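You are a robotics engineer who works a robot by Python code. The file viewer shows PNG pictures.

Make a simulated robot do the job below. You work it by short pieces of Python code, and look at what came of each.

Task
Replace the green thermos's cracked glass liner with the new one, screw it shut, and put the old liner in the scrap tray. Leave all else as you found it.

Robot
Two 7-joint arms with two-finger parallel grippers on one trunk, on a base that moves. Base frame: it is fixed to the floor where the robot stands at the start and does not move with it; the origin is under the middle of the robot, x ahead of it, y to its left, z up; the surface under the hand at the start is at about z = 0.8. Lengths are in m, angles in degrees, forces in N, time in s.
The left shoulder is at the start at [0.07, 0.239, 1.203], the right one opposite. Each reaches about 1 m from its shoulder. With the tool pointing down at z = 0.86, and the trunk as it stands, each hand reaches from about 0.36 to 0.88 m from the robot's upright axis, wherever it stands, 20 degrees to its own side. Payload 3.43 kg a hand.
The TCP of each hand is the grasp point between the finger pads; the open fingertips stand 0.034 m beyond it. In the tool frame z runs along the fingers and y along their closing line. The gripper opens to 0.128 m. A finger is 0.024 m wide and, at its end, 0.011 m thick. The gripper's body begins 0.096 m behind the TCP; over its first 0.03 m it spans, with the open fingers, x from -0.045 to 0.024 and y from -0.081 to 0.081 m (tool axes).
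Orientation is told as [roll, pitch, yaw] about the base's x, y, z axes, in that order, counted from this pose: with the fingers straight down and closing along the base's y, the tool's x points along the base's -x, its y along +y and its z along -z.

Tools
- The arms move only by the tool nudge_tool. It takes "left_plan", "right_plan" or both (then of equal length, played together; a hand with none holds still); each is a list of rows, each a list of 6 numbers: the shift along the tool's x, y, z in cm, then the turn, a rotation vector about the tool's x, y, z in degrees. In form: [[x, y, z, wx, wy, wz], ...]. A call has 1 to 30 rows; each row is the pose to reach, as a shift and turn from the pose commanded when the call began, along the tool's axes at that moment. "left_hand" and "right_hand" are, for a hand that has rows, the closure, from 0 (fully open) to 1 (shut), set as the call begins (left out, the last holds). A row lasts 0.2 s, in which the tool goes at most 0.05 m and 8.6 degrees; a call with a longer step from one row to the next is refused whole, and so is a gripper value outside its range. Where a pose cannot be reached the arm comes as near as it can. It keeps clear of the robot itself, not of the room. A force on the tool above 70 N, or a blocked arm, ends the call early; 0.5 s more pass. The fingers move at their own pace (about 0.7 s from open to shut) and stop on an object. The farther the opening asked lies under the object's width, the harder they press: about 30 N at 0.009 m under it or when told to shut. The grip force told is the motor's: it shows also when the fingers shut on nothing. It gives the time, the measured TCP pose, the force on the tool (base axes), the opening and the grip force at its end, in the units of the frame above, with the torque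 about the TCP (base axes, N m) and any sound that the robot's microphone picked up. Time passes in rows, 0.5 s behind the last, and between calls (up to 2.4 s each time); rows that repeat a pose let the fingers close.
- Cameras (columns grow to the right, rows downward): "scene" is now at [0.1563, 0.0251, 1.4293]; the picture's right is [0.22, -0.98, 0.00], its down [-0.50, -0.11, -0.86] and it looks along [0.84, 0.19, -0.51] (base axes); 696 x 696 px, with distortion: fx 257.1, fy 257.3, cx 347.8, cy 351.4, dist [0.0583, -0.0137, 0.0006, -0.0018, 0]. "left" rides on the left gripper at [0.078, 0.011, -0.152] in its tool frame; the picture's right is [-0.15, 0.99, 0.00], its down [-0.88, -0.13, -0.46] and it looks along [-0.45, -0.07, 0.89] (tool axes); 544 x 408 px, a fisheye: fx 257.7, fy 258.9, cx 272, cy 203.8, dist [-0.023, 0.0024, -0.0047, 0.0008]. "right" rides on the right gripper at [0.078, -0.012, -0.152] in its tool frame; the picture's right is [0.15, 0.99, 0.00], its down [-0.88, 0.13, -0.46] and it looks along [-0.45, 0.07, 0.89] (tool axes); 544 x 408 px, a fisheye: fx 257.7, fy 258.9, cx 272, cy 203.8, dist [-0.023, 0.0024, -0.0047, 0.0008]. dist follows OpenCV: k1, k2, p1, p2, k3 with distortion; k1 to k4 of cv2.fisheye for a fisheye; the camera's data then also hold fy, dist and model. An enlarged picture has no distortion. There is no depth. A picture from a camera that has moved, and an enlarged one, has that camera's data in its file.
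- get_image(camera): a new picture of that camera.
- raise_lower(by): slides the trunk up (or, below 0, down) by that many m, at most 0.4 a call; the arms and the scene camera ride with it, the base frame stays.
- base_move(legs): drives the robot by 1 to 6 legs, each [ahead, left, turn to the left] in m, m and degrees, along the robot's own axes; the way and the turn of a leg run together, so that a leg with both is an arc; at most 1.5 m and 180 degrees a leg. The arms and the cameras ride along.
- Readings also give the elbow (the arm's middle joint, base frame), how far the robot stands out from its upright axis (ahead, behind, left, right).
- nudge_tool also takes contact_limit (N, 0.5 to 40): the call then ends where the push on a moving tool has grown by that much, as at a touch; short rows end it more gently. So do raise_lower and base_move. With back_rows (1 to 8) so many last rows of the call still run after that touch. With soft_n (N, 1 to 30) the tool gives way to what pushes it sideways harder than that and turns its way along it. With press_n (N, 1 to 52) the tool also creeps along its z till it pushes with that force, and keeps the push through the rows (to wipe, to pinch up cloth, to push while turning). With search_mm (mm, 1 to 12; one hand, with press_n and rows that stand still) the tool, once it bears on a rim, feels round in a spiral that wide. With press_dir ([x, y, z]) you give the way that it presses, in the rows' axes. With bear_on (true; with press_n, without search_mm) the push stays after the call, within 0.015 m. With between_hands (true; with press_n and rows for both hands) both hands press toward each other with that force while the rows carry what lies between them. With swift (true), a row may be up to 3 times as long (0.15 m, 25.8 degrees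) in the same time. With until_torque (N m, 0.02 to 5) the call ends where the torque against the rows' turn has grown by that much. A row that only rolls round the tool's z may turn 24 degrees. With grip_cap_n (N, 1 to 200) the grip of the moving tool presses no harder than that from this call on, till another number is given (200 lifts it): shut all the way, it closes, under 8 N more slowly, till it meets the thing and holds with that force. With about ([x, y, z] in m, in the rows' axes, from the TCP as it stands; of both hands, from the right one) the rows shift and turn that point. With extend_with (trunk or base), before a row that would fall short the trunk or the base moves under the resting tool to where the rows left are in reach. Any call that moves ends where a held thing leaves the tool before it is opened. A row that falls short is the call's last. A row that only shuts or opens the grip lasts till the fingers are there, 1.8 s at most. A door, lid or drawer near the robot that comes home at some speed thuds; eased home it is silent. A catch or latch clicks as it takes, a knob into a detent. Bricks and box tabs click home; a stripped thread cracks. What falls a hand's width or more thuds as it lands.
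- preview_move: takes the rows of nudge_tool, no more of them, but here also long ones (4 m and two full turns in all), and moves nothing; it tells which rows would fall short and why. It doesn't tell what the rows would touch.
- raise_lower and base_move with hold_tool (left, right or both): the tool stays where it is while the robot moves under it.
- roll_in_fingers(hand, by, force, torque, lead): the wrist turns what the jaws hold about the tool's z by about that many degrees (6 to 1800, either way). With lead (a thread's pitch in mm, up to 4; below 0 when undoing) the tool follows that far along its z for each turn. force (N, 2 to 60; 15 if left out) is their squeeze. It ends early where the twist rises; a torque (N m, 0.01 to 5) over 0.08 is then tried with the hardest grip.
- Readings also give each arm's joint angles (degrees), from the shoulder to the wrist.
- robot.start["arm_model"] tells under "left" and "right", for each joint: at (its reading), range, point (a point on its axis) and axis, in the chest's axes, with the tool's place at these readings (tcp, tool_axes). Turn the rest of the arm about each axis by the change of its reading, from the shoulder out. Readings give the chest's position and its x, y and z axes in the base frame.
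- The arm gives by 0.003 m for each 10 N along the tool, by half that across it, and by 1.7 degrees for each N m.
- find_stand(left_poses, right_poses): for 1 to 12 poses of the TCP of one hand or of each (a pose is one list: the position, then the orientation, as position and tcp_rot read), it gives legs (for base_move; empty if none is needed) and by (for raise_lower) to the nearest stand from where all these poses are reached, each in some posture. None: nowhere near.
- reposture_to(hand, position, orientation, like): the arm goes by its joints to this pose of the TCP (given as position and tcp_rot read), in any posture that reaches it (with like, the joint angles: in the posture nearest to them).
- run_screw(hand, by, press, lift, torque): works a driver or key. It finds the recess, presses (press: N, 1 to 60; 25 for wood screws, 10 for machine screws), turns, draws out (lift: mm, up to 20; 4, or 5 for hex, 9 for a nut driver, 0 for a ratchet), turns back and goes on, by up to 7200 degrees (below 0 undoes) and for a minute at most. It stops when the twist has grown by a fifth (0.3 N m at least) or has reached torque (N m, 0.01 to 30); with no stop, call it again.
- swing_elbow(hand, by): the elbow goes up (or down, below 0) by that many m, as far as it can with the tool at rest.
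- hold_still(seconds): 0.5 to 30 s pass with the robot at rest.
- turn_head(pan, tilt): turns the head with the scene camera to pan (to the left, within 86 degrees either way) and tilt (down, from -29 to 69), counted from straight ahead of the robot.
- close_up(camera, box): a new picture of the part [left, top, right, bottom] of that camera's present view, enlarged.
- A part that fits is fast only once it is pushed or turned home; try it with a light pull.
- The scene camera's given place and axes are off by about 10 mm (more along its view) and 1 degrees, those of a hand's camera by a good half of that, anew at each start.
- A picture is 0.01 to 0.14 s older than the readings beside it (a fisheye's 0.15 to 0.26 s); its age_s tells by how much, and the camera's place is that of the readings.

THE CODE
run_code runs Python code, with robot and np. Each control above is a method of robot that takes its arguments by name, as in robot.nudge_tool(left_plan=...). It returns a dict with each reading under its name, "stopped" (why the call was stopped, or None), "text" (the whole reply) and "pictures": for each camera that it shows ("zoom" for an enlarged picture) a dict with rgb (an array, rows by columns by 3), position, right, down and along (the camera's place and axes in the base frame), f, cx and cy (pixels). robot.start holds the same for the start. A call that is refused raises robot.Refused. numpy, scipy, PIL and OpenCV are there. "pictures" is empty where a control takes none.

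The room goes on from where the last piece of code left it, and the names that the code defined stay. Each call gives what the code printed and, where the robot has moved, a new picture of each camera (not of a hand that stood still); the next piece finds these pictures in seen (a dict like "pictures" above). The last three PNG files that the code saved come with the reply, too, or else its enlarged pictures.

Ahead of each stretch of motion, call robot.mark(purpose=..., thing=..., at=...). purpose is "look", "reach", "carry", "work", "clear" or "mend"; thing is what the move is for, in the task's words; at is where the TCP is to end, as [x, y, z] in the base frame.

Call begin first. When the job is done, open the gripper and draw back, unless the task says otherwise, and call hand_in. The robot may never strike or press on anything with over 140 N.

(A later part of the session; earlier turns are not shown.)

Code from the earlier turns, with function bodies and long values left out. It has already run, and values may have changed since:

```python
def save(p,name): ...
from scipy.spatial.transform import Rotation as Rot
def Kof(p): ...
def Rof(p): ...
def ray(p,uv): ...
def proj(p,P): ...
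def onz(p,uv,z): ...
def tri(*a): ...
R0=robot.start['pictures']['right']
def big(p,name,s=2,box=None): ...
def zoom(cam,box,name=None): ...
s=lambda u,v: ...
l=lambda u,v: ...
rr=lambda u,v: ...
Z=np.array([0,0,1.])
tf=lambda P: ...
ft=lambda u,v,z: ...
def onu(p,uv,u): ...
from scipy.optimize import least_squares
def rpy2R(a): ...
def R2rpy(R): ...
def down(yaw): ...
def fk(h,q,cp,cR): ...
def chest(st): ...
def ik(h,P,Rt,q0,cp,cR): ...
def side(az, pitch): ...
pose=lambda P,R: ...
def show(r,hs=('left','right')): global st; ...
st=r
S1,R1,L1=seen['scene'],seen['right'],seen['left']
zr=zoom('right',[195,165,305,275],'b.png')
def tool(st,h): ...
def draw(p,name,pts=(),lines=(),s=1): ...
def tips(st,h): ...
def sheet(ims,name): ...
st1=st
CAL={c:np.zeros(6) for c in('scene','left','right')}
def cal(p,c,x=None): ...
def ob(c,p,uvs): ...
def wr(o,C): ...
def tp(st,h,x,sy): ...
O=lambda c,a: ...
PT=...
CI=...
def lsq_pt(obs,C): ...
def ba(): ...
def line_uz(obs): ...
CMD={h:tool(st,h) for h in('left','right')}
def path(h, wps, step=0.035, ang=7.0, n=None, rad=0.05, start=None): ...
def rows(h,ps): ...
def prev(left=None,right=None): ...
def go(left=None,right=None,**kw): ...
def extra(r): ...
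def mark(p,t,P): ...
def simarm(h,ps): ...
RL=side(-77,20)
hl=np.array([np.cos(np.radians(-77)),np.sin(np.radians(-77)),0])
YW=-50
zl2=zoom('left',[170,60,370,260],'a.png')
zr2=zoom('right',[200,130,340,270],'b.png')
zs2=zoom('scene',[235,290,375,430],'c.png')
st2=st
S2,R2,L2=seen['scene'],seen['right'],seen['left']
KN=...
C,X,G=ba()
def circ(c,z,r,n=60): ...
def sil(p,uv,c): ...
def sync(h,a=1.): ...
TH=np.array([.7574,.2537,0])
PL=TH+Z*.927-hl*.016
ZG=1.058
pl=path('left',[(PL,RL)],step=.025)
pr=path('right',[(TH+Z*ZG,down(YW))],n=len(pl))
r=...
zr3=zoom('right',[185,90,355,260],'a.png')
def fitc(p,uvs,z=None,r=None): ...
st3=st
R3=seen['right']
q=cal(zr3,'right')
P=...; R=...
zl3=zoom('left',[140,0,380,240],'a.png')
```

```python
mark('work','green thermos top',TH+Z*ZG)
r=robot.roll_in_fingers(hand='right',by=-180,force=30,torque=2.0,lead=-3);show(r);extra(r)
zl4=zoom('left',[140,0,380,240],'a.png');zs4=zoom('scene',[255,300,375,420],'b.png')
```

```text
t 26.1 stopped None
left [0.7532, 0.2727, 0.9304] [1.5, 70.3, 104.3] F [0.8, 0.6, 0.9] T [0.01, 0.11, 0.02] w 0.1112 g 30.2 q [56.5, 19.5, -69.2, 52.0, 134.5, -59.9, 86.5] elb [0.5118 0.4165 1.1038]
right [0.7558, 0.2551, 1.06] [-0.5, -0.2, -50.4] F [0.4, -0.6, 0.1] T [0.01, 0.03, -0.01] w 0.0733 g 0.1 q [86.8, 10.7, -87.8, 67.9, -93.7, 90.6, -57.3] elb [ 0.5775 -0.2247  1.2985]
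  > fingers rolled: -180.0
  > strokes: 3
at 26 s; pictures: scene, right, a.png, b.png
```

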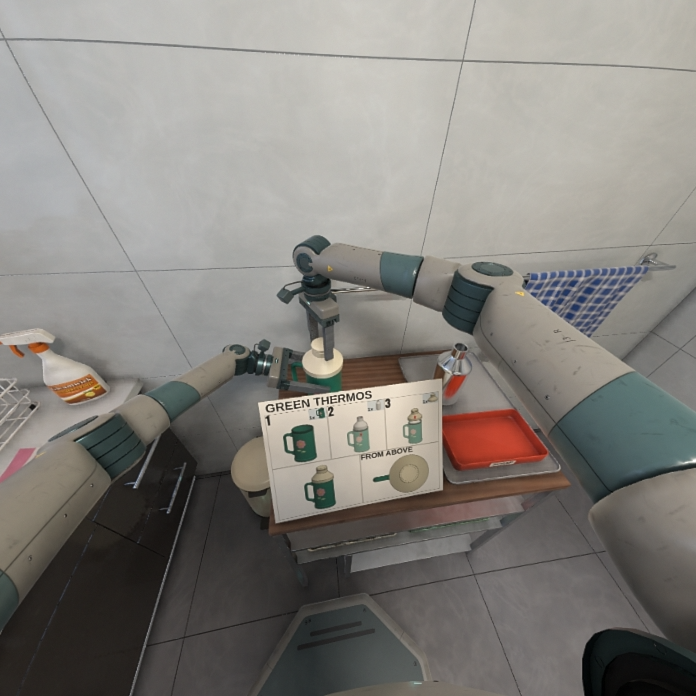

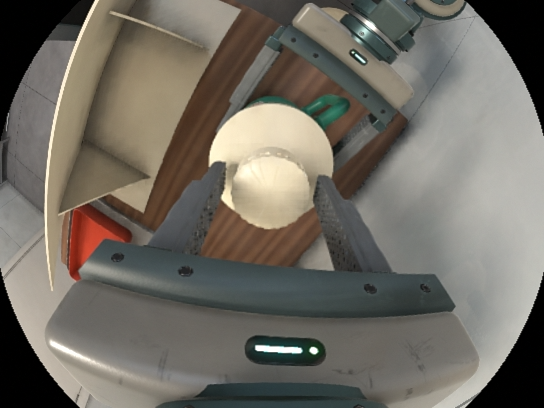

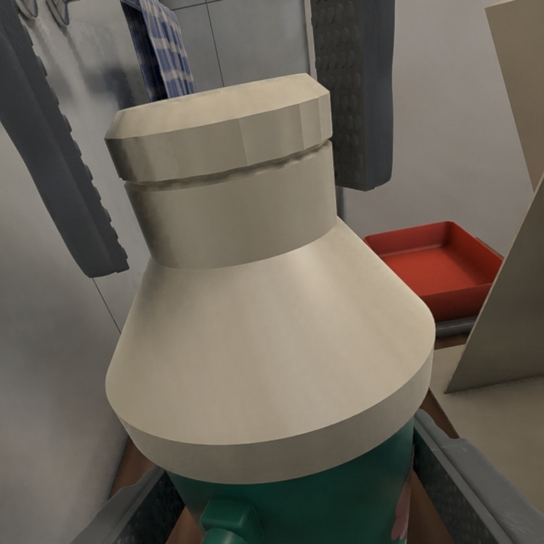

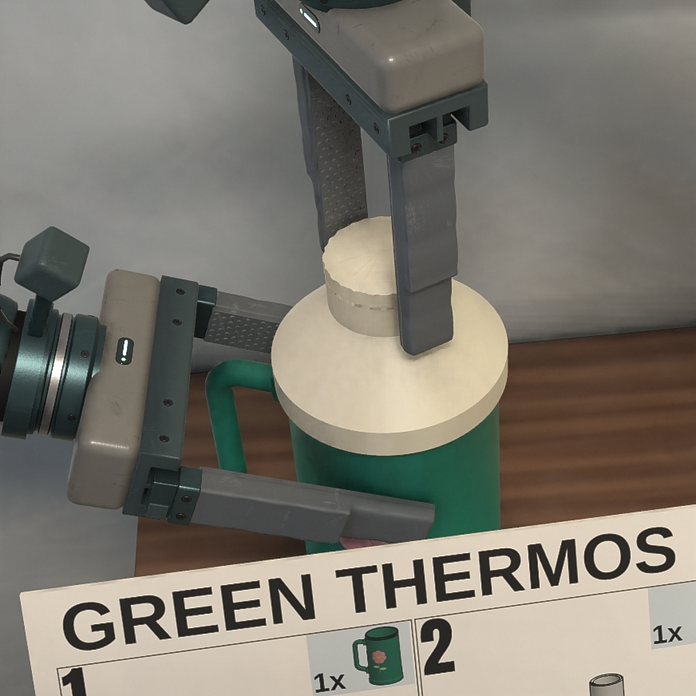

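```python
def zat(p,uv,c,r):
    d=ray(p,uv);P=p['position'];w=P[:2]-np.array(c[:2]);a=d[:2]@d[:2];b=w@d[:2];t=(-b-np.sqrt(b*b-a*(w@w-r*r)))/a;return P[2]+t*d[2]
print([zat(cal(z_,'left'),uv,TH,rad) for z_,uv,rad in[(zl3,(240,488),.06),(zl4,(240,484),.06),(zl3,(200,275),.0283),(zl4,(200,268),.0283)]])
r=robot.roll_in_fingers(hand='right',by=-1080,force=30,torque=2.0,lead=-3);show(r);extra(r)
zl5=zoom('left',[140,0,380,240],'a.png');zs5=zoom('scene',[255,300,375,420],'b.png')
```

```text
[np.float64(0.9754595022319437), np.float64(0.9767279243714133), np.float64(1.0215605567404542), np.float64(1.0230791192804458)]
t 55.3 stopped it has come off its thread and is still held
left [0.751, 0.2715, 0.9308] [1.3, 70.3, 104.3] F [0.7, 0.2, -0.1] T [-0.09, 0.0, -0.02] w 0.1112 g 30.5 q [56.4, 19.7, -69.2, 52.4, 134.5, -59.7, 86.6] elb [0.5095 0.4218 1.1028]
right [0.7558, 0.254, 1.0698] [0.1, 0.1, 39.0] F [0.6, -0.2, -0.7] T [-0.01, 0.0, 0.0] w 0.0581 g 30.2 q [88.4, 11.2, -89.3, 68.7, -91.6, 89.8, -146.3] elb [ 0.5764 -0.2298  1.3129]
  > fingers rolled: -630.0
  > strokes: 5
  > stopped: it has come off its thread and is still held
at 55 s; pictures: scene, right, a.png, b.png
```

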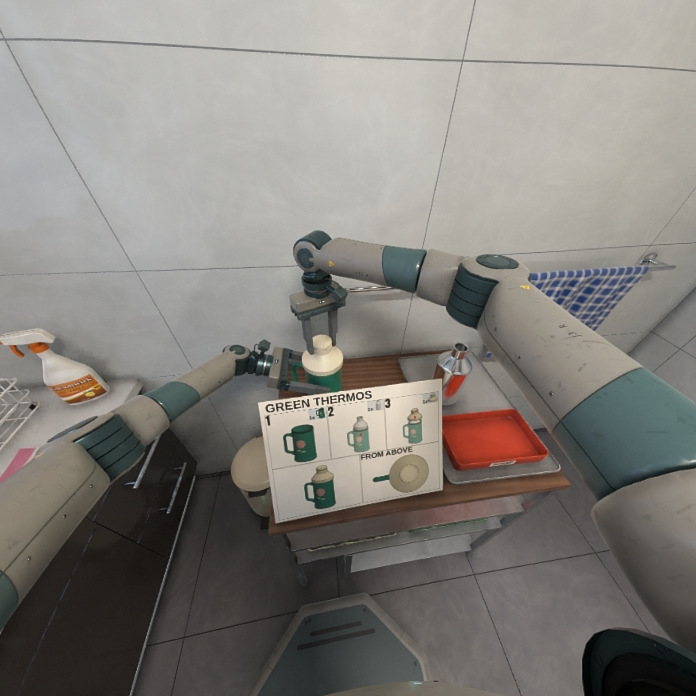

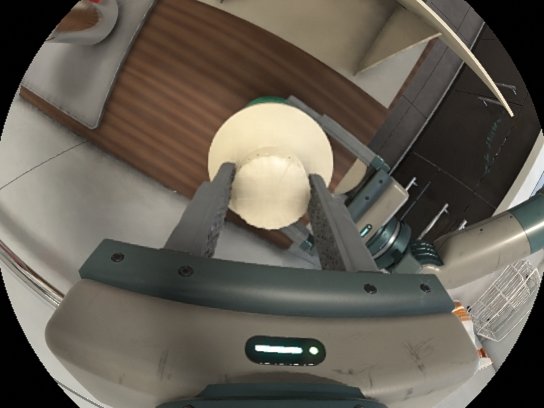

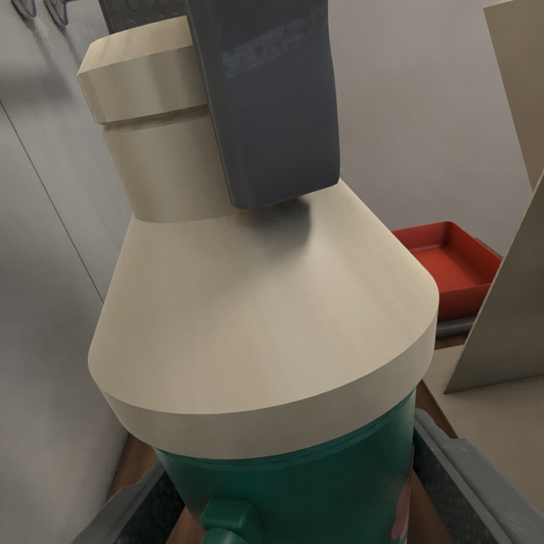

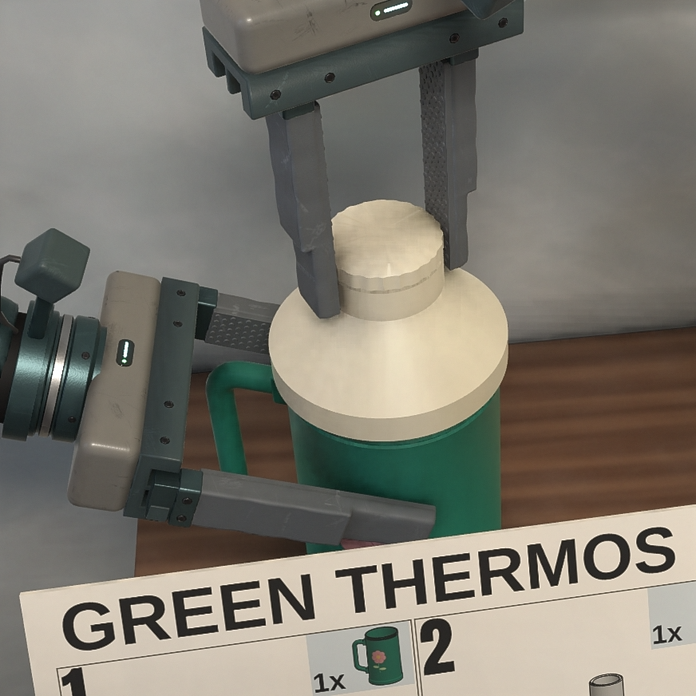

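```python
st5=st;R5=seen['right']
def tcpcam(p,h='right'):
    # TCP as implied by the hand camera's own pose
    off=np.array([.078,-.012,-.152]) if h=='right' else np.array([.078,.011,-.152])
    Rc=np.array([[.146,.9893,0],[-.881,.13,-.455],[-.450,.0664,.8906]]).T if h=='right' else np.array([[-.146,.9893,0],[-.881,-.13,-.455],[-.450,-.0664,.8906]]).T
    R=Rof(p)@Rc.T;return p['position']-R@off,R2rpy(R)
print(tcpcam(R5),tcpcam(R3),tcpcam(R2),tcpcam(R1))
print([zat(cal(z_,'left'),uv,TH,rad) for z_,uv,rad in[(zl5,(225,459),.06),(zl5,(180,222),.0283)]])
POFF=np.array([.7563,.2538,1.0698])
CMD['right']=(POFF.copy(),down(39))
PUT=ft(.79,-.145,.886)
mark('carry','green thermos top',PUT)
r=go(right=path('right',[(POFF+Z*.078,down(39))],step=.018))
zl6=zoom('left',[140,0,380,240],'a.png');zs6=zoom('scene',[265,300,375,410],'b.png')
pr=path('right',[(ft(.79,-.145,1.15),down(22)),(PUT+Z*.012,down(16))]);simarm('right',pr);prev(right=pr)
```

```text
(array([0.7566, 0.2552, 1.0695]), array([ 0.1068,  0.183 , 39.0477])) (array([0.7599, 0.2524, 1.057 ]), array([  0.0507,   0.0877, -50.3036])) (array([0.7599, 0.2526, 1.1045]), array([  0.0501,  -0.1752, -49.8024])) (array([0.5669, 0.2354, 1.1838]), array([-0.0687,  0.1002, 15.2704]))
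[np.float64(0.9847857140658908), np.float64(1.0316239863965788)]
t 56.9 stopped None
left [0.751, 0.2716, 0.9308] [1.3, 70.3, 104.3] F [0.3, 0.5, 0.0] T [0.04, -0.01, 0.03] w 0.1112 g 30.7 q [56.4, 19.6, -69.2, 52.4, 134.5, -59.7, 86.6] elb [0.5095 0.4218 1.1028]
right [0.7551, 0.2532, 1.1502] [0.1, 0.1, 39.0] F [0.5, -0.1, -0.3] T [0.0, 0.03, -0.02] w 0.0581 g 29.9 q [94.1, 11.0, -86.6, 68.1, -87.8, 95.3, -146.6] elb [ 0.5778 -0.2266  1.3534]
  > right joints allow a turn about the tool's z of: [320.0, -20.0]
0 [  94.   12.  -87.   68.  -88.   95. -146.] 0.0 elb [ 0.5783 -0.238   1.3532] card 0.204
3 [  94.   24.  -87.   76.  -88.   96. -141.] 0.0 elb [ 0.5562 -0.3224  1.3518] card 0.2
6 [  91.   31.  -88.   79.  -90.   93. -138.] 0.0 elb [ 0.5369 -0.368   1.3302] card 0.183
9 [  83.   30.  -90.   77.  -95.   85. -136.] 0.0 elb [ 0.5356 -0.3654  1.2777] card 0.176
12 [  76.   28.  -93.   72.  -99.   77. -136.] 0.0 elb [ 0.5331 -0.3504  1.2261] card 0.135
13 [  75.   28.  -93.   71. -100.   76. -136.] 0.0 elb [ 0.5326 -0.3473  1.2188] card 0.125
every row is in reach
at 57 s; pictures: scene, right, a.png, b.png
```

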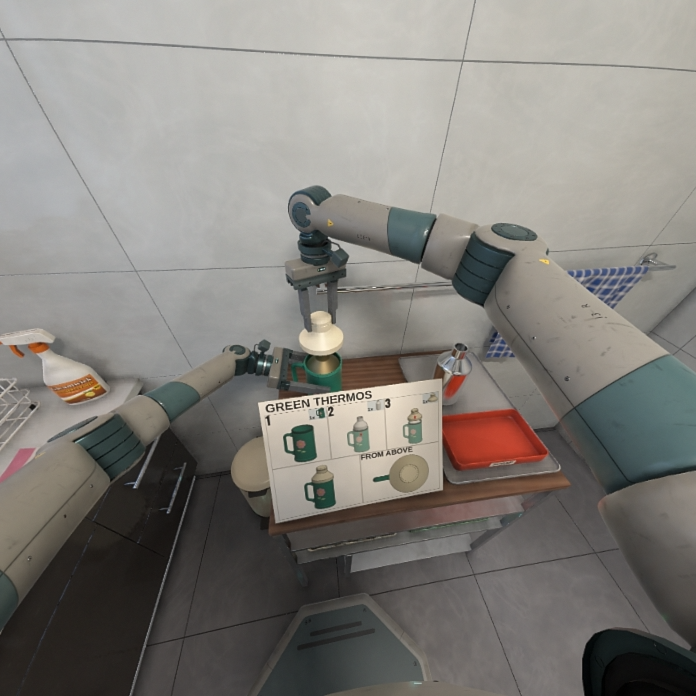

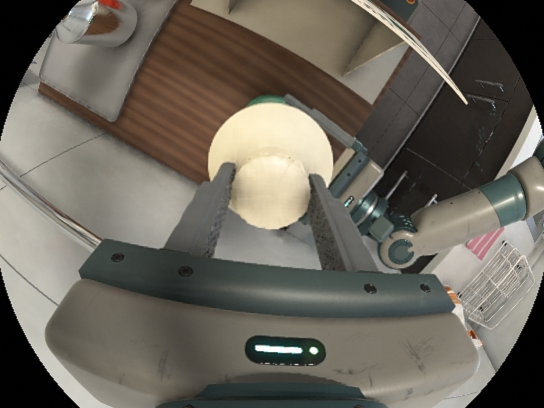

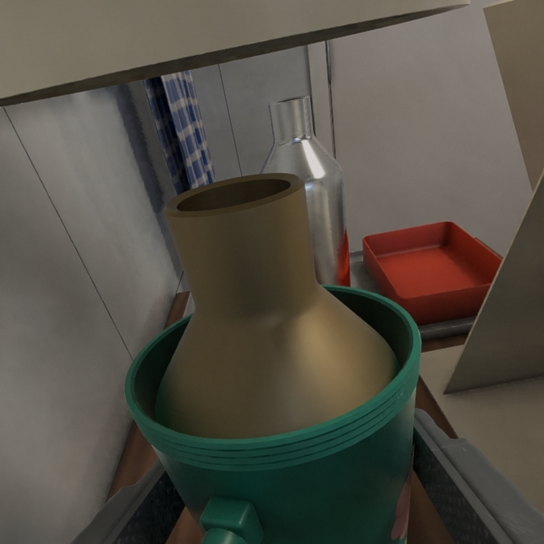

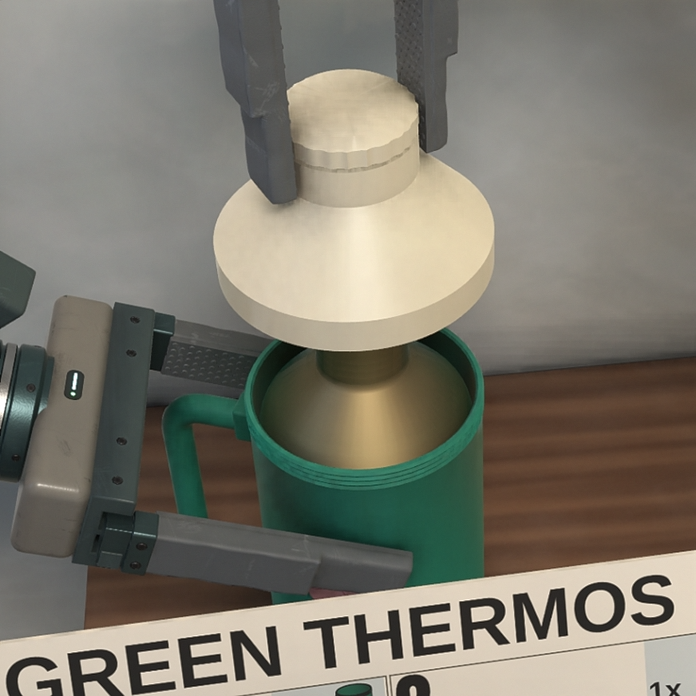

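```python
st6=st
r=go(right=pr)
r=go(right=path('right',[(PUT-Z*.008,down(16))],step=.003),contact_limit=4)
zr7=zoom('right',[185,90,355,260],'a.png')
```

```text
t 60.3 stopped None
left [0.7524, 0.2703, 0.9301] [1.4, 70.3, 104.1] F [1.5, 0.1, -0.8] T [0.09, 0.01, -0.02] w 0.1112 g 29.9 q [56.4, 19.6, -69.2, 52.3, 134.5, -59.7, 86.5] elb [0.5135 0.4197 1.1018]
right [0.7984, 0.0778, 0.901] [-0.1, 0.2, 16.4] F [0.3, 0.2, -0.3] T [0.01, -0.01, -0.01] w 0.0581 g 30.3 q [74.9, 28.5, -92.0, 72.7, -100.4, 77.4, -135.5] elb [ 0.5274 -0.3514  1.22  ]
  > right joints allow a turn about the tool's z of: [310.0, -30.0]
t 62.3 stopped stopped in row 8 (right hand): the force on the tool changed by as much as was asked; the commanded pose now lies on the row's line, as far along as the tool got
left [0.7522, 0.2703, 0.9301] [1.4, 70.3, 104.2] F [-0.8, -0.6, -0.5] T [0.1, 0.02, -0.02] w 0.1112 g 29.8 q [56.4, 19.6, -69.2, 52.3, 134.5, -59.7, 86.5] elb [0.5135 0.4197 1.1018]
right [0.7993, 0.0767, 0.8869] [0.1, 0.2, 16.5] F [0.1, -0.2, 0.3] T [0.0, 0.04, 0.0] w 0.0581 g 30.5 q [73.7, 28.1, -92.1, 71.1, -100.7, 76.1, -136.6] elb [ 0.5271 -0.3474  1.2125]
  > right joints allow a turn about the tool's z of: [340.0, -30.0]
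  > stopped in row 8 (right hand): the force on the tool changed by as much as was asked; the commanded pose now lies on the row's line, as far along as the tool got
at 62 s; pictures: scene, right, a.png
```

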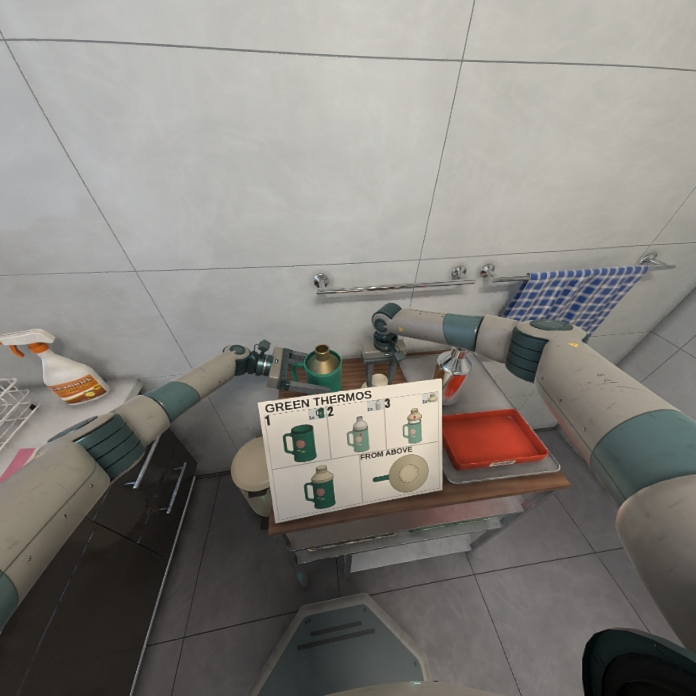

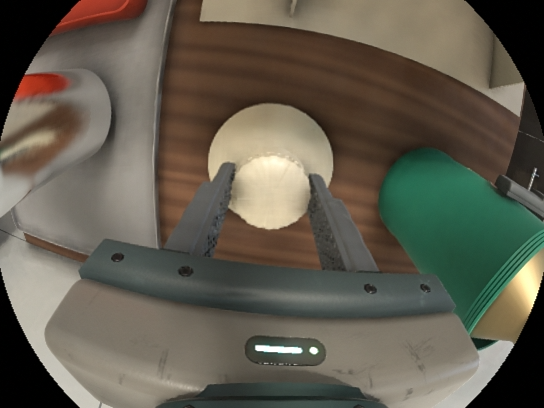

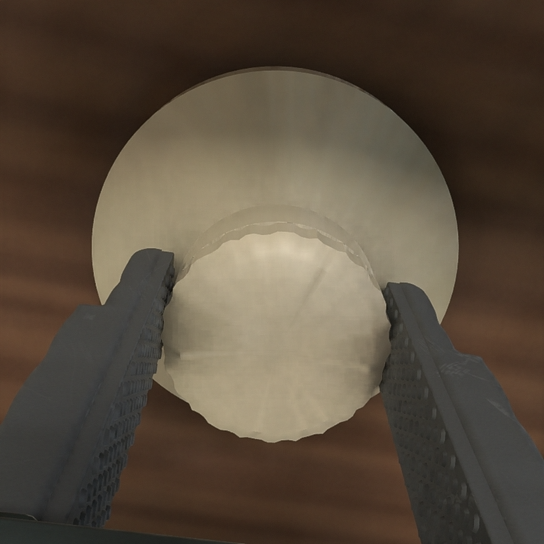

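```python
st7=st;R7=seen['right'];PUTm=tool(st,'right')
q=cal(zl6,'left')
print('case rim outer',fitc(q,[(125,385),(230,447),(421,338),(340,286),(165,327),(370,402)],z=.984))
print('case rim z',zat(q,(230,447),TH,.0558))
print('old mouth',fitc(q,[(165,210),(305,181),(230,211),(240,177)],z=1.034),zat(q,(215,215),TH,.0204))
print('neck base z',zat(q,(240,318),TH,.0204))
zs7=zoom('scene',[290,330,360,400],'a.png')
zl7=zoom('left',[225,20,325,140],'b.png')
zr7b=zoom('right',[0,50,170,220],'c.png')
```

```text
case rim outer (array([0.7559, 0.2543, 0.0534]), 0.00087)
case rim z 0.9851760688334379
old mouth (array([0.7484, 0.2714, 0.0175]), 0.00027) 1.0303716461371693
neck base z 1.00413345748712
at 62 s; pictures: a.png, b.png, c.png
```

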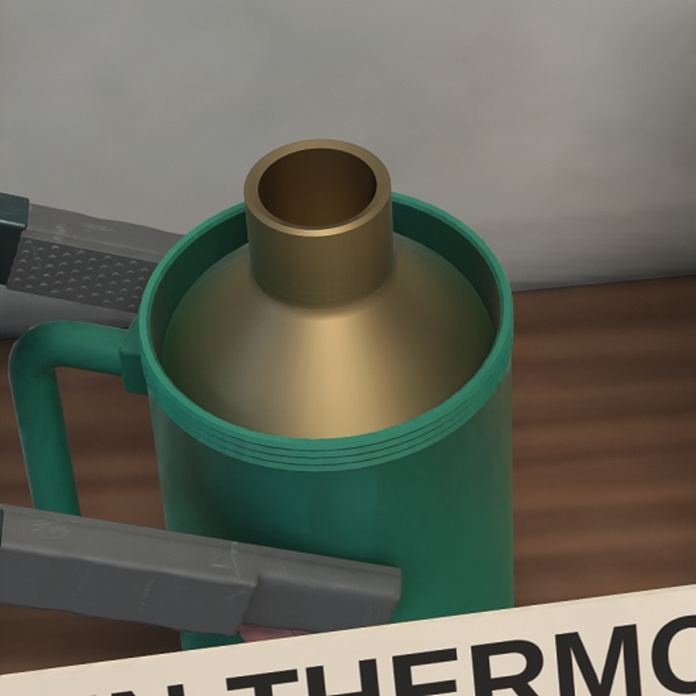

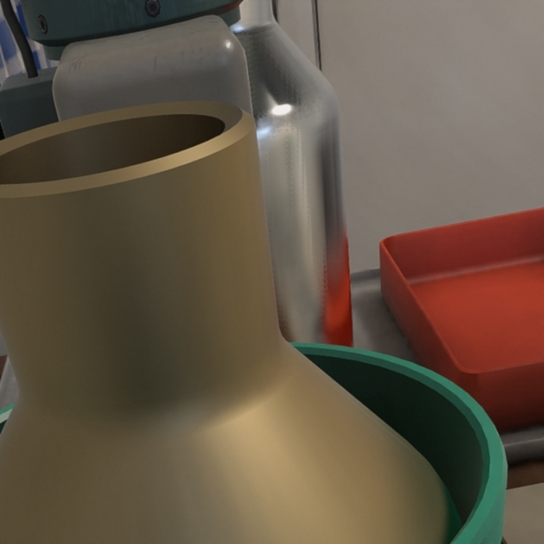

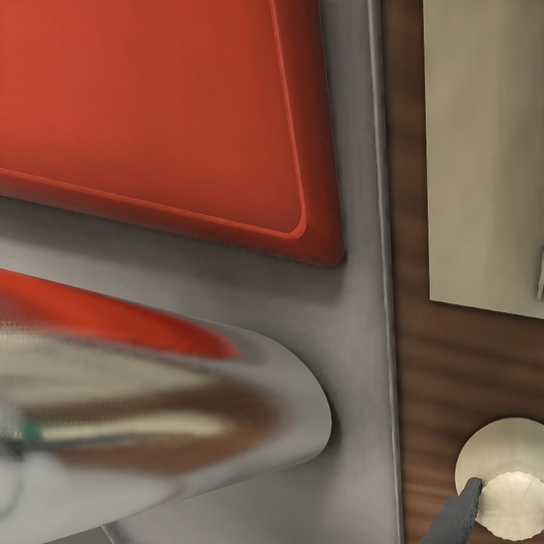

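```python
q=cal(zs7,'scene')
print('rim',fitc(q,[(139,322),(513,305),(328,446),(200,411),(470,388)],z=.984),'bore',fitc(q,[(149,322),(503,305),(328,438)],z=.984),'mouth',fitc(q,[(244,190),(391,185),(318,139),(318,236)],z=1.032),'body',sil(q,(163,355),TH),sil(q,(492,345),TH))
CMD['right']=(np.array([.7992,.0772,.8865]),down(16.4))
ZL=1.042
ps=[CMD['right']]*2+path('right',[(np.r_[CMD['right'][0][:2],1.115],down(16)),(TH+Z*1.115,down(16)),(TH+Z*1.078,down(16))])
mark('reach','cracked glass liner',TH+Z*ZL)
r=go(right=ps,right_hand=.38)
zr8=zoom('right',[185,90,355,260],'a.png')
```

```text
rim (array([0.7566, 0.2534, 0.0552]), 0.00072) bore (array([0.7554, 0.2532, 0.0523]), 0.0) mouth (array([0.7558, 0.2533, 0.0208]), 1e-05) body -0.049501398508976086 0.049106320158909436
t 66.3 stopped None
left [0.7508, 0.2716, 0.9303] [1.4, 70.2, 104.2] F [0.1, -0.9, -0.2] T [0.07, 0.08, -0.01] w 0.1112 g 30.0 q [56.4, 19.7, -69.2, 52.5, 134.4, -59.6, 86.6] elb [0.5123 0.416  1.1016]
right [0.7593, 0.2581, 1.0758] [0.0, 0.3, 15.9] F [0.4, -0.1, 0.0] T [0.02, 0.04, 0.0] w 0.0794 g 0.1 q [87.9, 10.4, -87.4, 66.9, -92.7, 91.2, -124.3] elb [ 0.5776 -0.2221  1.3103]
  > right joints allow a turn about the tool's z of: [300.0, -40.0]
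at 66 s; pictures: scene, right, a.png
```

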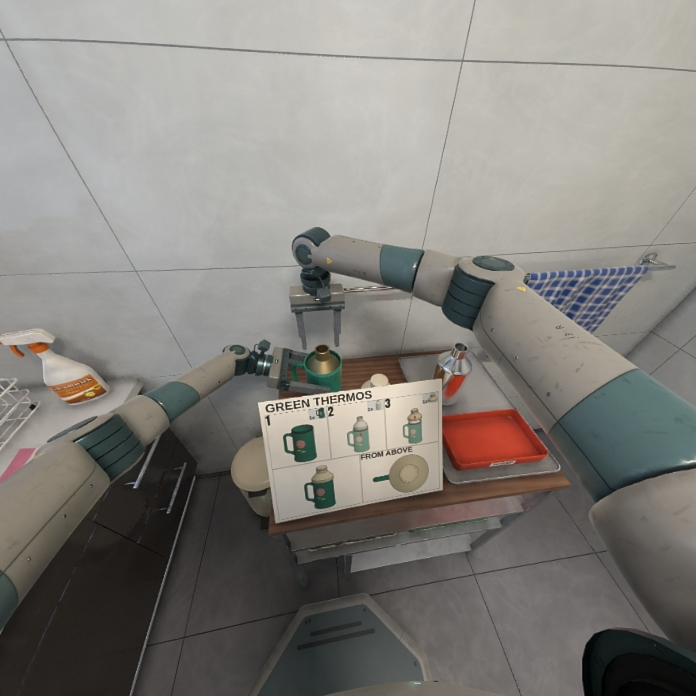

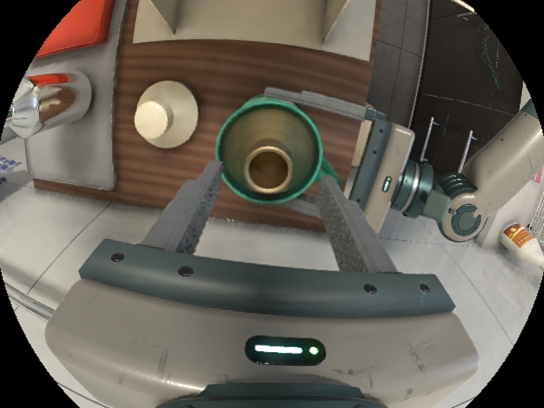

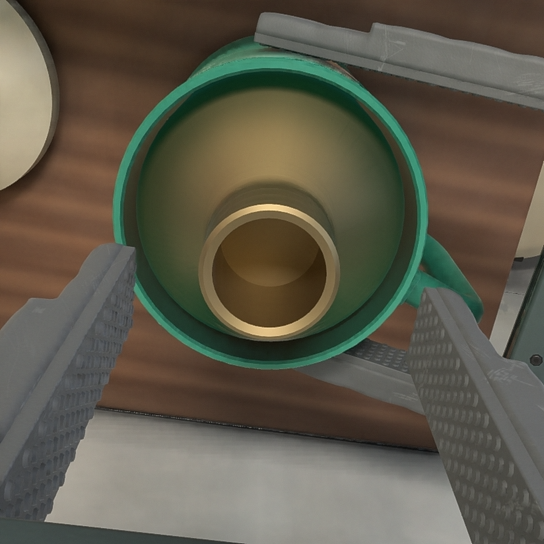

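```python
st8=st;R8=seen['right'];q=cal(zr8,'right')
m=fitc(q,[(198,273),(341,273),(269,204),(269,342)],z=1.032);print('mouth',m)
print('rim',fitc(q,[(113,218),(428,218),(271,59),(271,369)],z=.984),'bore',fitc(q,[(123,218),(419,218),(271,69),(271,361)],z=.984))
print('body',sil(q,(136,215),m[0]),sil(q,(405,215),m[0]))
print(tcpcam(zr8),tool(st,'right')[0],'put',tcpcam(R7),PUTm[0])
zs8=zoom('scene',[425,365,565,505],'a.png');zr8b=zoom('right',[120,70,210,160],'b.png')
```

```text
mouth (array([0.7566, 0.2533, 0.0207]), 0.00013)
rim (array([0.7561, 0.2532, 0.0542]), 3e-05) bore (array([0.7558, 0.2533, 0.051 ]), 4e-05)
body 0.0401848642339205 -0.04102211983781914
(array([0.7619, 0.259 , 1.0743]), array([-0.003 ,  0.274 , 15.9715])) [0.7593 0.2581 1.0758] put (array([0.7999, 0.0774, 0.8851]), array([ 0.1633,  0.1146, 16.535 ])) [0.7993 0.0767 0.8869]
at 66 s; pictures: a.png, b.png
```

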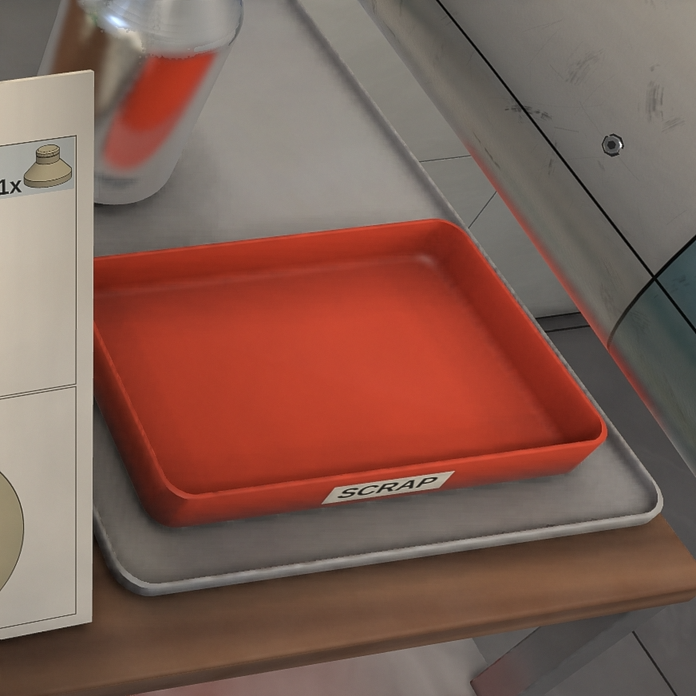

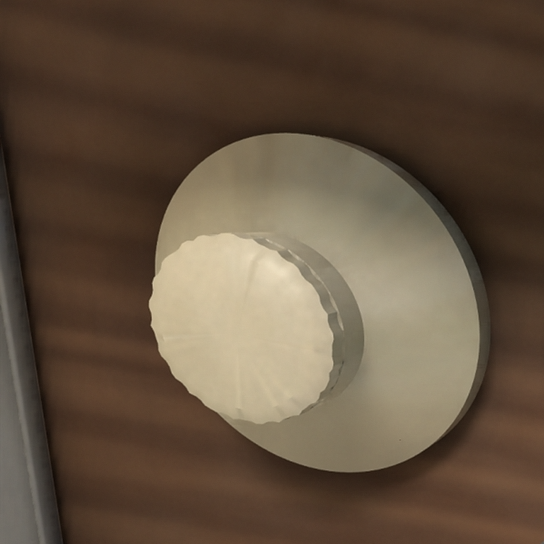

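```python
prs=[(zr,st1),(zr2,st2),(zr3,st3),(R5,st5),(R7,st7),(zr8,st8)]
OFF=np.array([tool(s_,'right')[1].T@(z_['position']-tool(s_,'right')[0]) for z_,s_ in prs]);print(OFF);OFF=OFF[:2].mean(0)
RC=Rot.from_matrix([tool(s_,'right')[1].T@Rof(z_) for z_,s_ in prs]).mean().as_matrix()
def tcpc(p):
    R=Rot.from_matrix(Rof(p)@RC.T).as_matrix();return p['position']-R@OFF,R
P,R=tcpc(zr7);f=fitc(cal(zr7,'right'),[(92,245),(275,71),(459,245),(140,120),(410,120)],z=.8155);print('held top in tool',R.T@(np.r_[f[0][:2],.8155]-P),f)
f=fitc(cal(zr7,'right'),[(161,340),(391,340),(276,232),(276,442)],z=.876);print('held top in tool',R.T@(np.r_[f[0][:2],.876]-P),f)
print('top on table',fitc(cal(zr8b,'right'),[(285,133),(479,330),(350,472),(155,255)],z=.8155),fitc(cal(zr8b,'right'),[(149,315),(334,342),(230,233),(258,423)],z=.876))
q=cal(zs8,'scene')
for uv in [(180,499),(611,437),(450,217)]: print(tf(onz(q,uv,.843)))
print('tray FR',tf(tri((q,(604,435)),(cal(R0,'right'),rr(144,349)[1]))[0]),'tray BR',tf(tri((q,(447,220)),(cal(zl7,'left'),(382,239)))[0]))
P,R=tcpc(zr8);print(P,R2rpy(R))
CMD['right']=(.7*P+.3*tool(st,'right')[0],rpy2R([0,.2,16]))
LN=np.array([.7564,.2533,ZL])
r=go(right=path('right',[(LN,down(16))],step=.015))
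print(tcpc(r['pictures']['right'])[0] if 'right' in r['pictures'] else r['pictures'].keys())
zr9=zoom('right',[185,90,355,260],'a.png');zl9=zoom('left',[140,0,380,240],'b.png')
```

```text
[[ 0.077  -0.011  -0.1513]
 [ 0.0766 -0.0105 -0.1509]
 [ 0.0766 -0.0111 -0.1495]
 [ 0.0764 -0.0117 -0.1518]
 [ 0.0774 -0.0117 -0.1501]
 [ 0.0753 -0.0119 -0.1505]]
held top in tool [ 0.0006 -0.0001  0.0705] (array([0.7985, 0.0756, 0.0591]), 0.00072)
held top in tool [-0.0006  0.0001  0.01  ] (array([0.7997, 0.0761, 0.0288]), 2e-05)
top on table (array([0.8009, 0.0794, 0.059 ]), 1e-05) (array([0.8004, 0.0794, 0.0289]), 2e-05)
[ 0.5045 -0.2915  0.843 ]
[ 0.5012 -0.5411  0.843 ]
[ 0.6465 -0.5436  0.843 ]
tray FR [ 0.495  -0.5213  0.8595] tray BR [ 0.6454 -0.5412  0.8424]
[0.7611 0.2574 1.0752] [-0.0197  0.2766 15.9351]
t 67.6 stopped None
left [0.7508, 0.2717, 0.9304] [1.4, 70.3, 104.2] F [0.1, -0.7, -0.1] T [0.1, -0.01, 0.01] w 0.1112 g 30.4 q [56.4, 19.7, -69.2, 52.4, 134.4, -59.7, 86.6] elb [0.5123 0.416  1.1016]
right [0.7539, 0.252, 1.0433] [0.1, 0.3, 15.9] F [0.2, -0.5, -0.1] T [0.02, 0.02, -0.02] w 0.0794 g 0.0 q [85.6, 11.6, -88.5, 69.2, -94.3, 89.0, -123.2] elb [ 0.5739 -0.2281  1.2917]
  > right joints allow a turn about the tool's z of: [300.0, -40.0]
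dict_keys([])
at 68 s; pictures: scene, right, a.png, b.png
```

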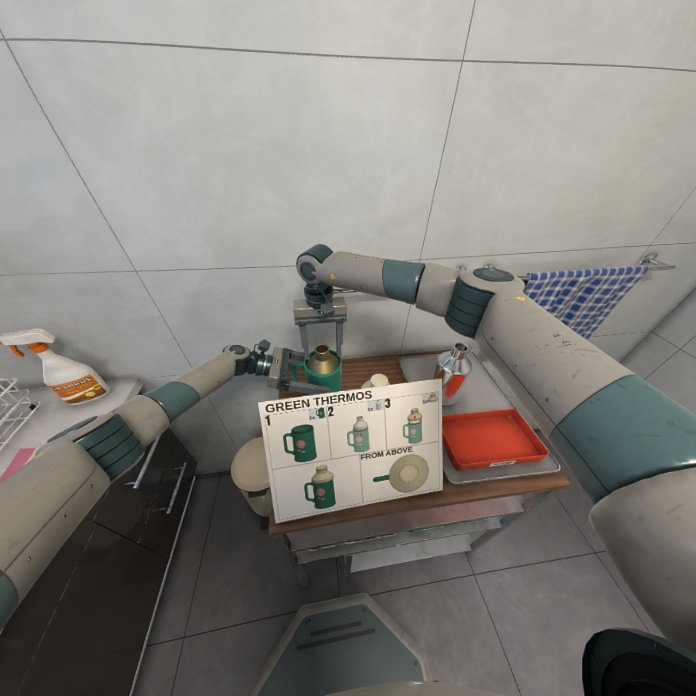

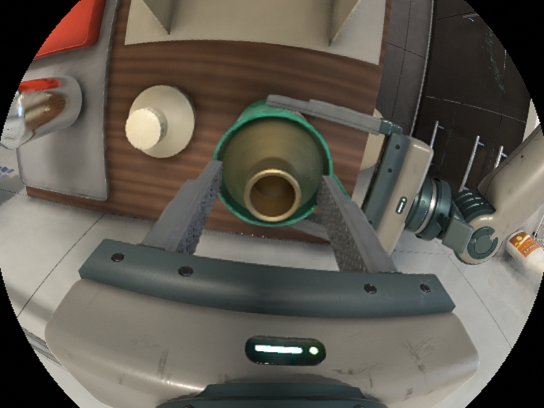

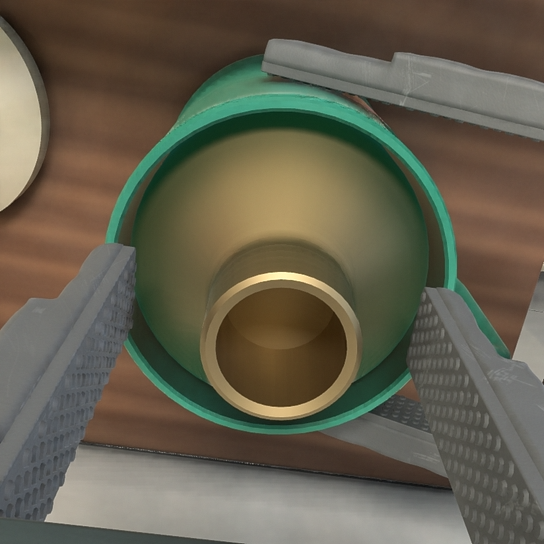

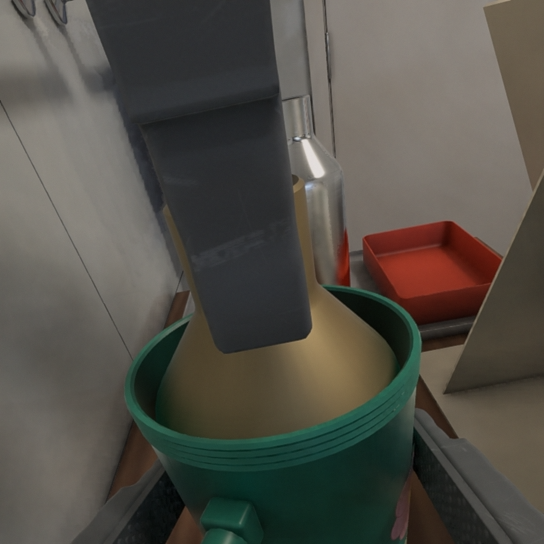

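```python
P,R=tcpc(zr9);f=fitc(cal(zr9,'right'),[(200,346),(362,346),(281,272),(281,421)],z=1.032);d=np.r_[f[0][:2],P[2]]-P;print(P,f,d)
CMD['right']=(LN-d,CMD['right'][1])
r=go(right=[(LN,down(16))]*6,right_hand=1,grip_cap_n=14)
SC=ft(.573,-.43,1.045)
pup=path('right',[(LN+Z*.225,down(16))],step=.022)
pc=path('right',[(ft(.79,.02,1.33),down(16)),(ft(.69,-.285,1.33),down(5)),(ft(.573,-.43,1.31),down(0)),(SC+Z*.02,down(0))],start=pup[-1],step=.04)
simarm('right',pup+pc);prev(right=(pup[::3]+pc)[:30])
if .036<r['right_grip_width']<.045:
    mark('carry','cracked glass liner',SC)
    r=go(right=pup)
zl10=zoom('left',[140,0,380,240],'a.png');zs10=zoom('scene',[255,270,395,410],'b.png');zr10=zoom('right',[185,90,355,260],'c.png')
```

```text
[0.7533 0.2514 1.0431] (array([0.7553, 0.2537, 0.0206]), 0.00013) [0.002  0.0022 0.    ]
t 69.4 stopped None
left [0.7509, 0.2715, 0.9304] [1.4, 70.2, 104.0] F [0.1, -0.5, -0.1] T [-0.05, 0.0, -0.02] w 0.1112 g 29.5 q [56.4, 19.7, -69.2, 52.5, 134.4, -59.6, 86.6] elb [0.5123 0.416  1.1016]
right [0.7563, 0.2525, 1.0424] [-0.1, 0.2, 15.9] F [0.3, -0.6, 0.2] T [-0.01, 0.01, 0.0] w 0.0472 g 0.0 q [85.6, 11.2, -88.6, 68.5, -94.4, 88.9, -123.4] elb [ 0.5764 -0.2281  1.2908]
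  > right joints allow a turn about the tool's z of: [300.0, -40.0]
0 [  86.   11.  -88.   67.  -94.   89. -124.] 0.0 elb [ 0.5815 -0.2256  1.2944] card 0.186
3 [  91.   11.  -86.   67.  -91.   94. -124.] 0.0 elb [ 0.5825 -0.2256  1.3294] card 0.193
6 [  95.   10.  -84.   66.  -88.   98. -125.] 0.0 elb [ 0.581  -0.2207  1.3649] card 0.219
9 [ 100.    8.  -83.   62.  -85.  102. -126.] 0.0 elb [ 0.577  -0.2106  1.4008] card 0.257
12 [ 103.    8.  -81.   59.  -84.  106. -128.] 0.0 elb [ 0.5717 -0.2053  1.4273] card 0.29
15 [ 106.   18.  -79.   69.  -81.  110. -124.] 0.0 elb [ 0.5533 -0.2816  1.4459] card 0.31
18 [ 106.   33.  -78.   82.  -79.  112. -122.] 0.0 elb [ 0.5133 -0.3843  1.4344] card 0.293
21 [ 107.   46.  -78.   89.  -78.  114. -124.] 0.0 elb [ 0.4553 -0.4658  1.4204] card 0.281
24 [ 109.   61.  -80.   98.  -76.  115. -126.] 0.0 elb [ 0.3718 -0.5355  1.4054] card 0.29
27 [ 109.   73.  -84.  105.  -78.  112. -130.] 0.0 elb [ 0.2985 -0.575   1.3767] card 0.291
30 [  99.   77.  -89.  111.  -85.   98. -131.] 0.0 elb [ 0.2766 -0.5851  1.3423] card 0.222
33 [  91.   78.  -94.  112.  -91.   87. -131.] 0.0 elb [ 0.2739 -0.5863  1.3215] card 0.2
every row is in reach
at 70 s; pictures: scene, right, a.png, b.png, c.png
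```

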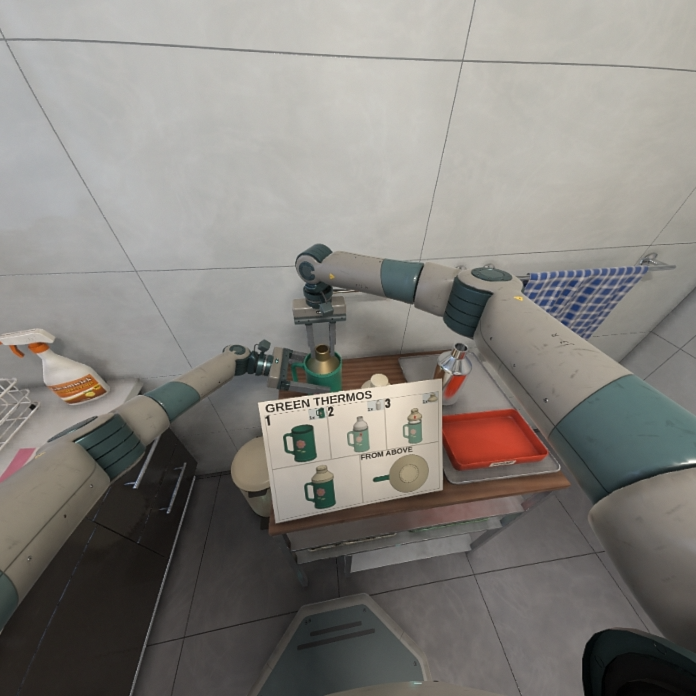

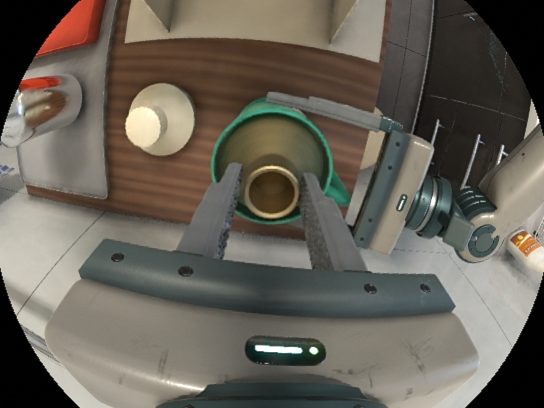

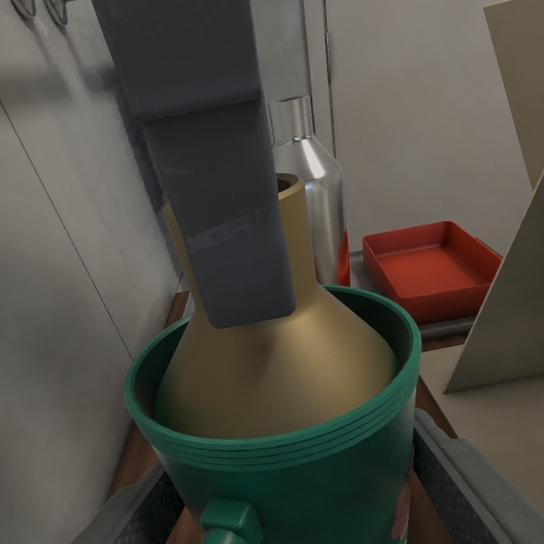

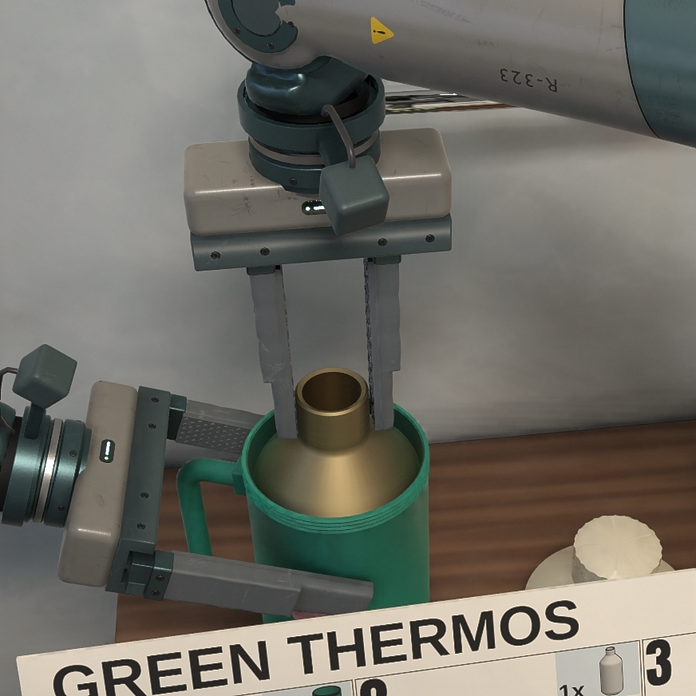

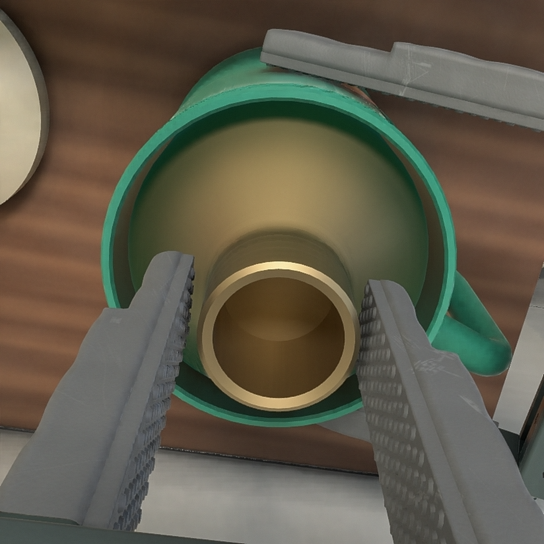

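```python
r=robot.hold_still(seconds=1.0);show(r);st10=r
zr10=zoom('right',[185,90,355,260])
if .036<r['right_grip_width']<.045 and r['right_gripper_force']>10:
    mark('carry','cracked glass liner',SC)
    r=go(right=pup)
zl11=zoom('left',[140,0,380,240],'a.png');zs11=zoom('scene',[245,250,405,410],'b.png');zr11=zoom('right',[185,90,355,260],'c.png')
```

```text
t 70.6 stopped None
left [0.7508, 0.2715, 0.9303] [1.3, 70.3, 104.0] F [0.0, -0.8, -0.4] T [0.11, 0.07, -0.02] w 0.1112 g 30.6 q [56.4, 19.6, -69.2, 52.4, 134.4, -59.7, 86.6] elb [0.5123 0.416  1.1016]
right [0.756, 0.2524, 1.0424] [-0.1, 0.2, 15.9] F [0.7, 1.7, 0.6] T [0.1, -0.04, 0.03] w 0.0416 g 11.8 q [85.6, 11.2, -88.6, 68.6, -94.4, 88.9, -123.4] elb [ 0.5764 -0.2281  1.2908]
t 73.5 stopped None
left [0.7507, 0.2716, 0.9304] [1.3, 70.4, 104.1] F [-0.8, -0.8, -0.6] T [0.04, 0.06, 0.01] w 0.1112 g 29.7 q [56.4, 19.7, -69.2, 52.5, 134.5, -59.7, 86.6] elb [0.5123 0.416  1.1016]
right [0.7542, 0.2526, 1.2678] [-0.2, 0.1, 15.8] F [0.1, -0.2, -3.0] T [-0.01, -0.02, 0.03] w 0.0416 g 12.0 q [103.4, 8.6, -83.9, 61.5, -82.3, 103.3, -126.2] elb [ 0.5693 -0.2081  1.4262]
  > right joints allow a turn about the tool's z of: [300.0, -40.0]
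at 73 s; pictures: scene, right, a.png, b.png, c.png
```

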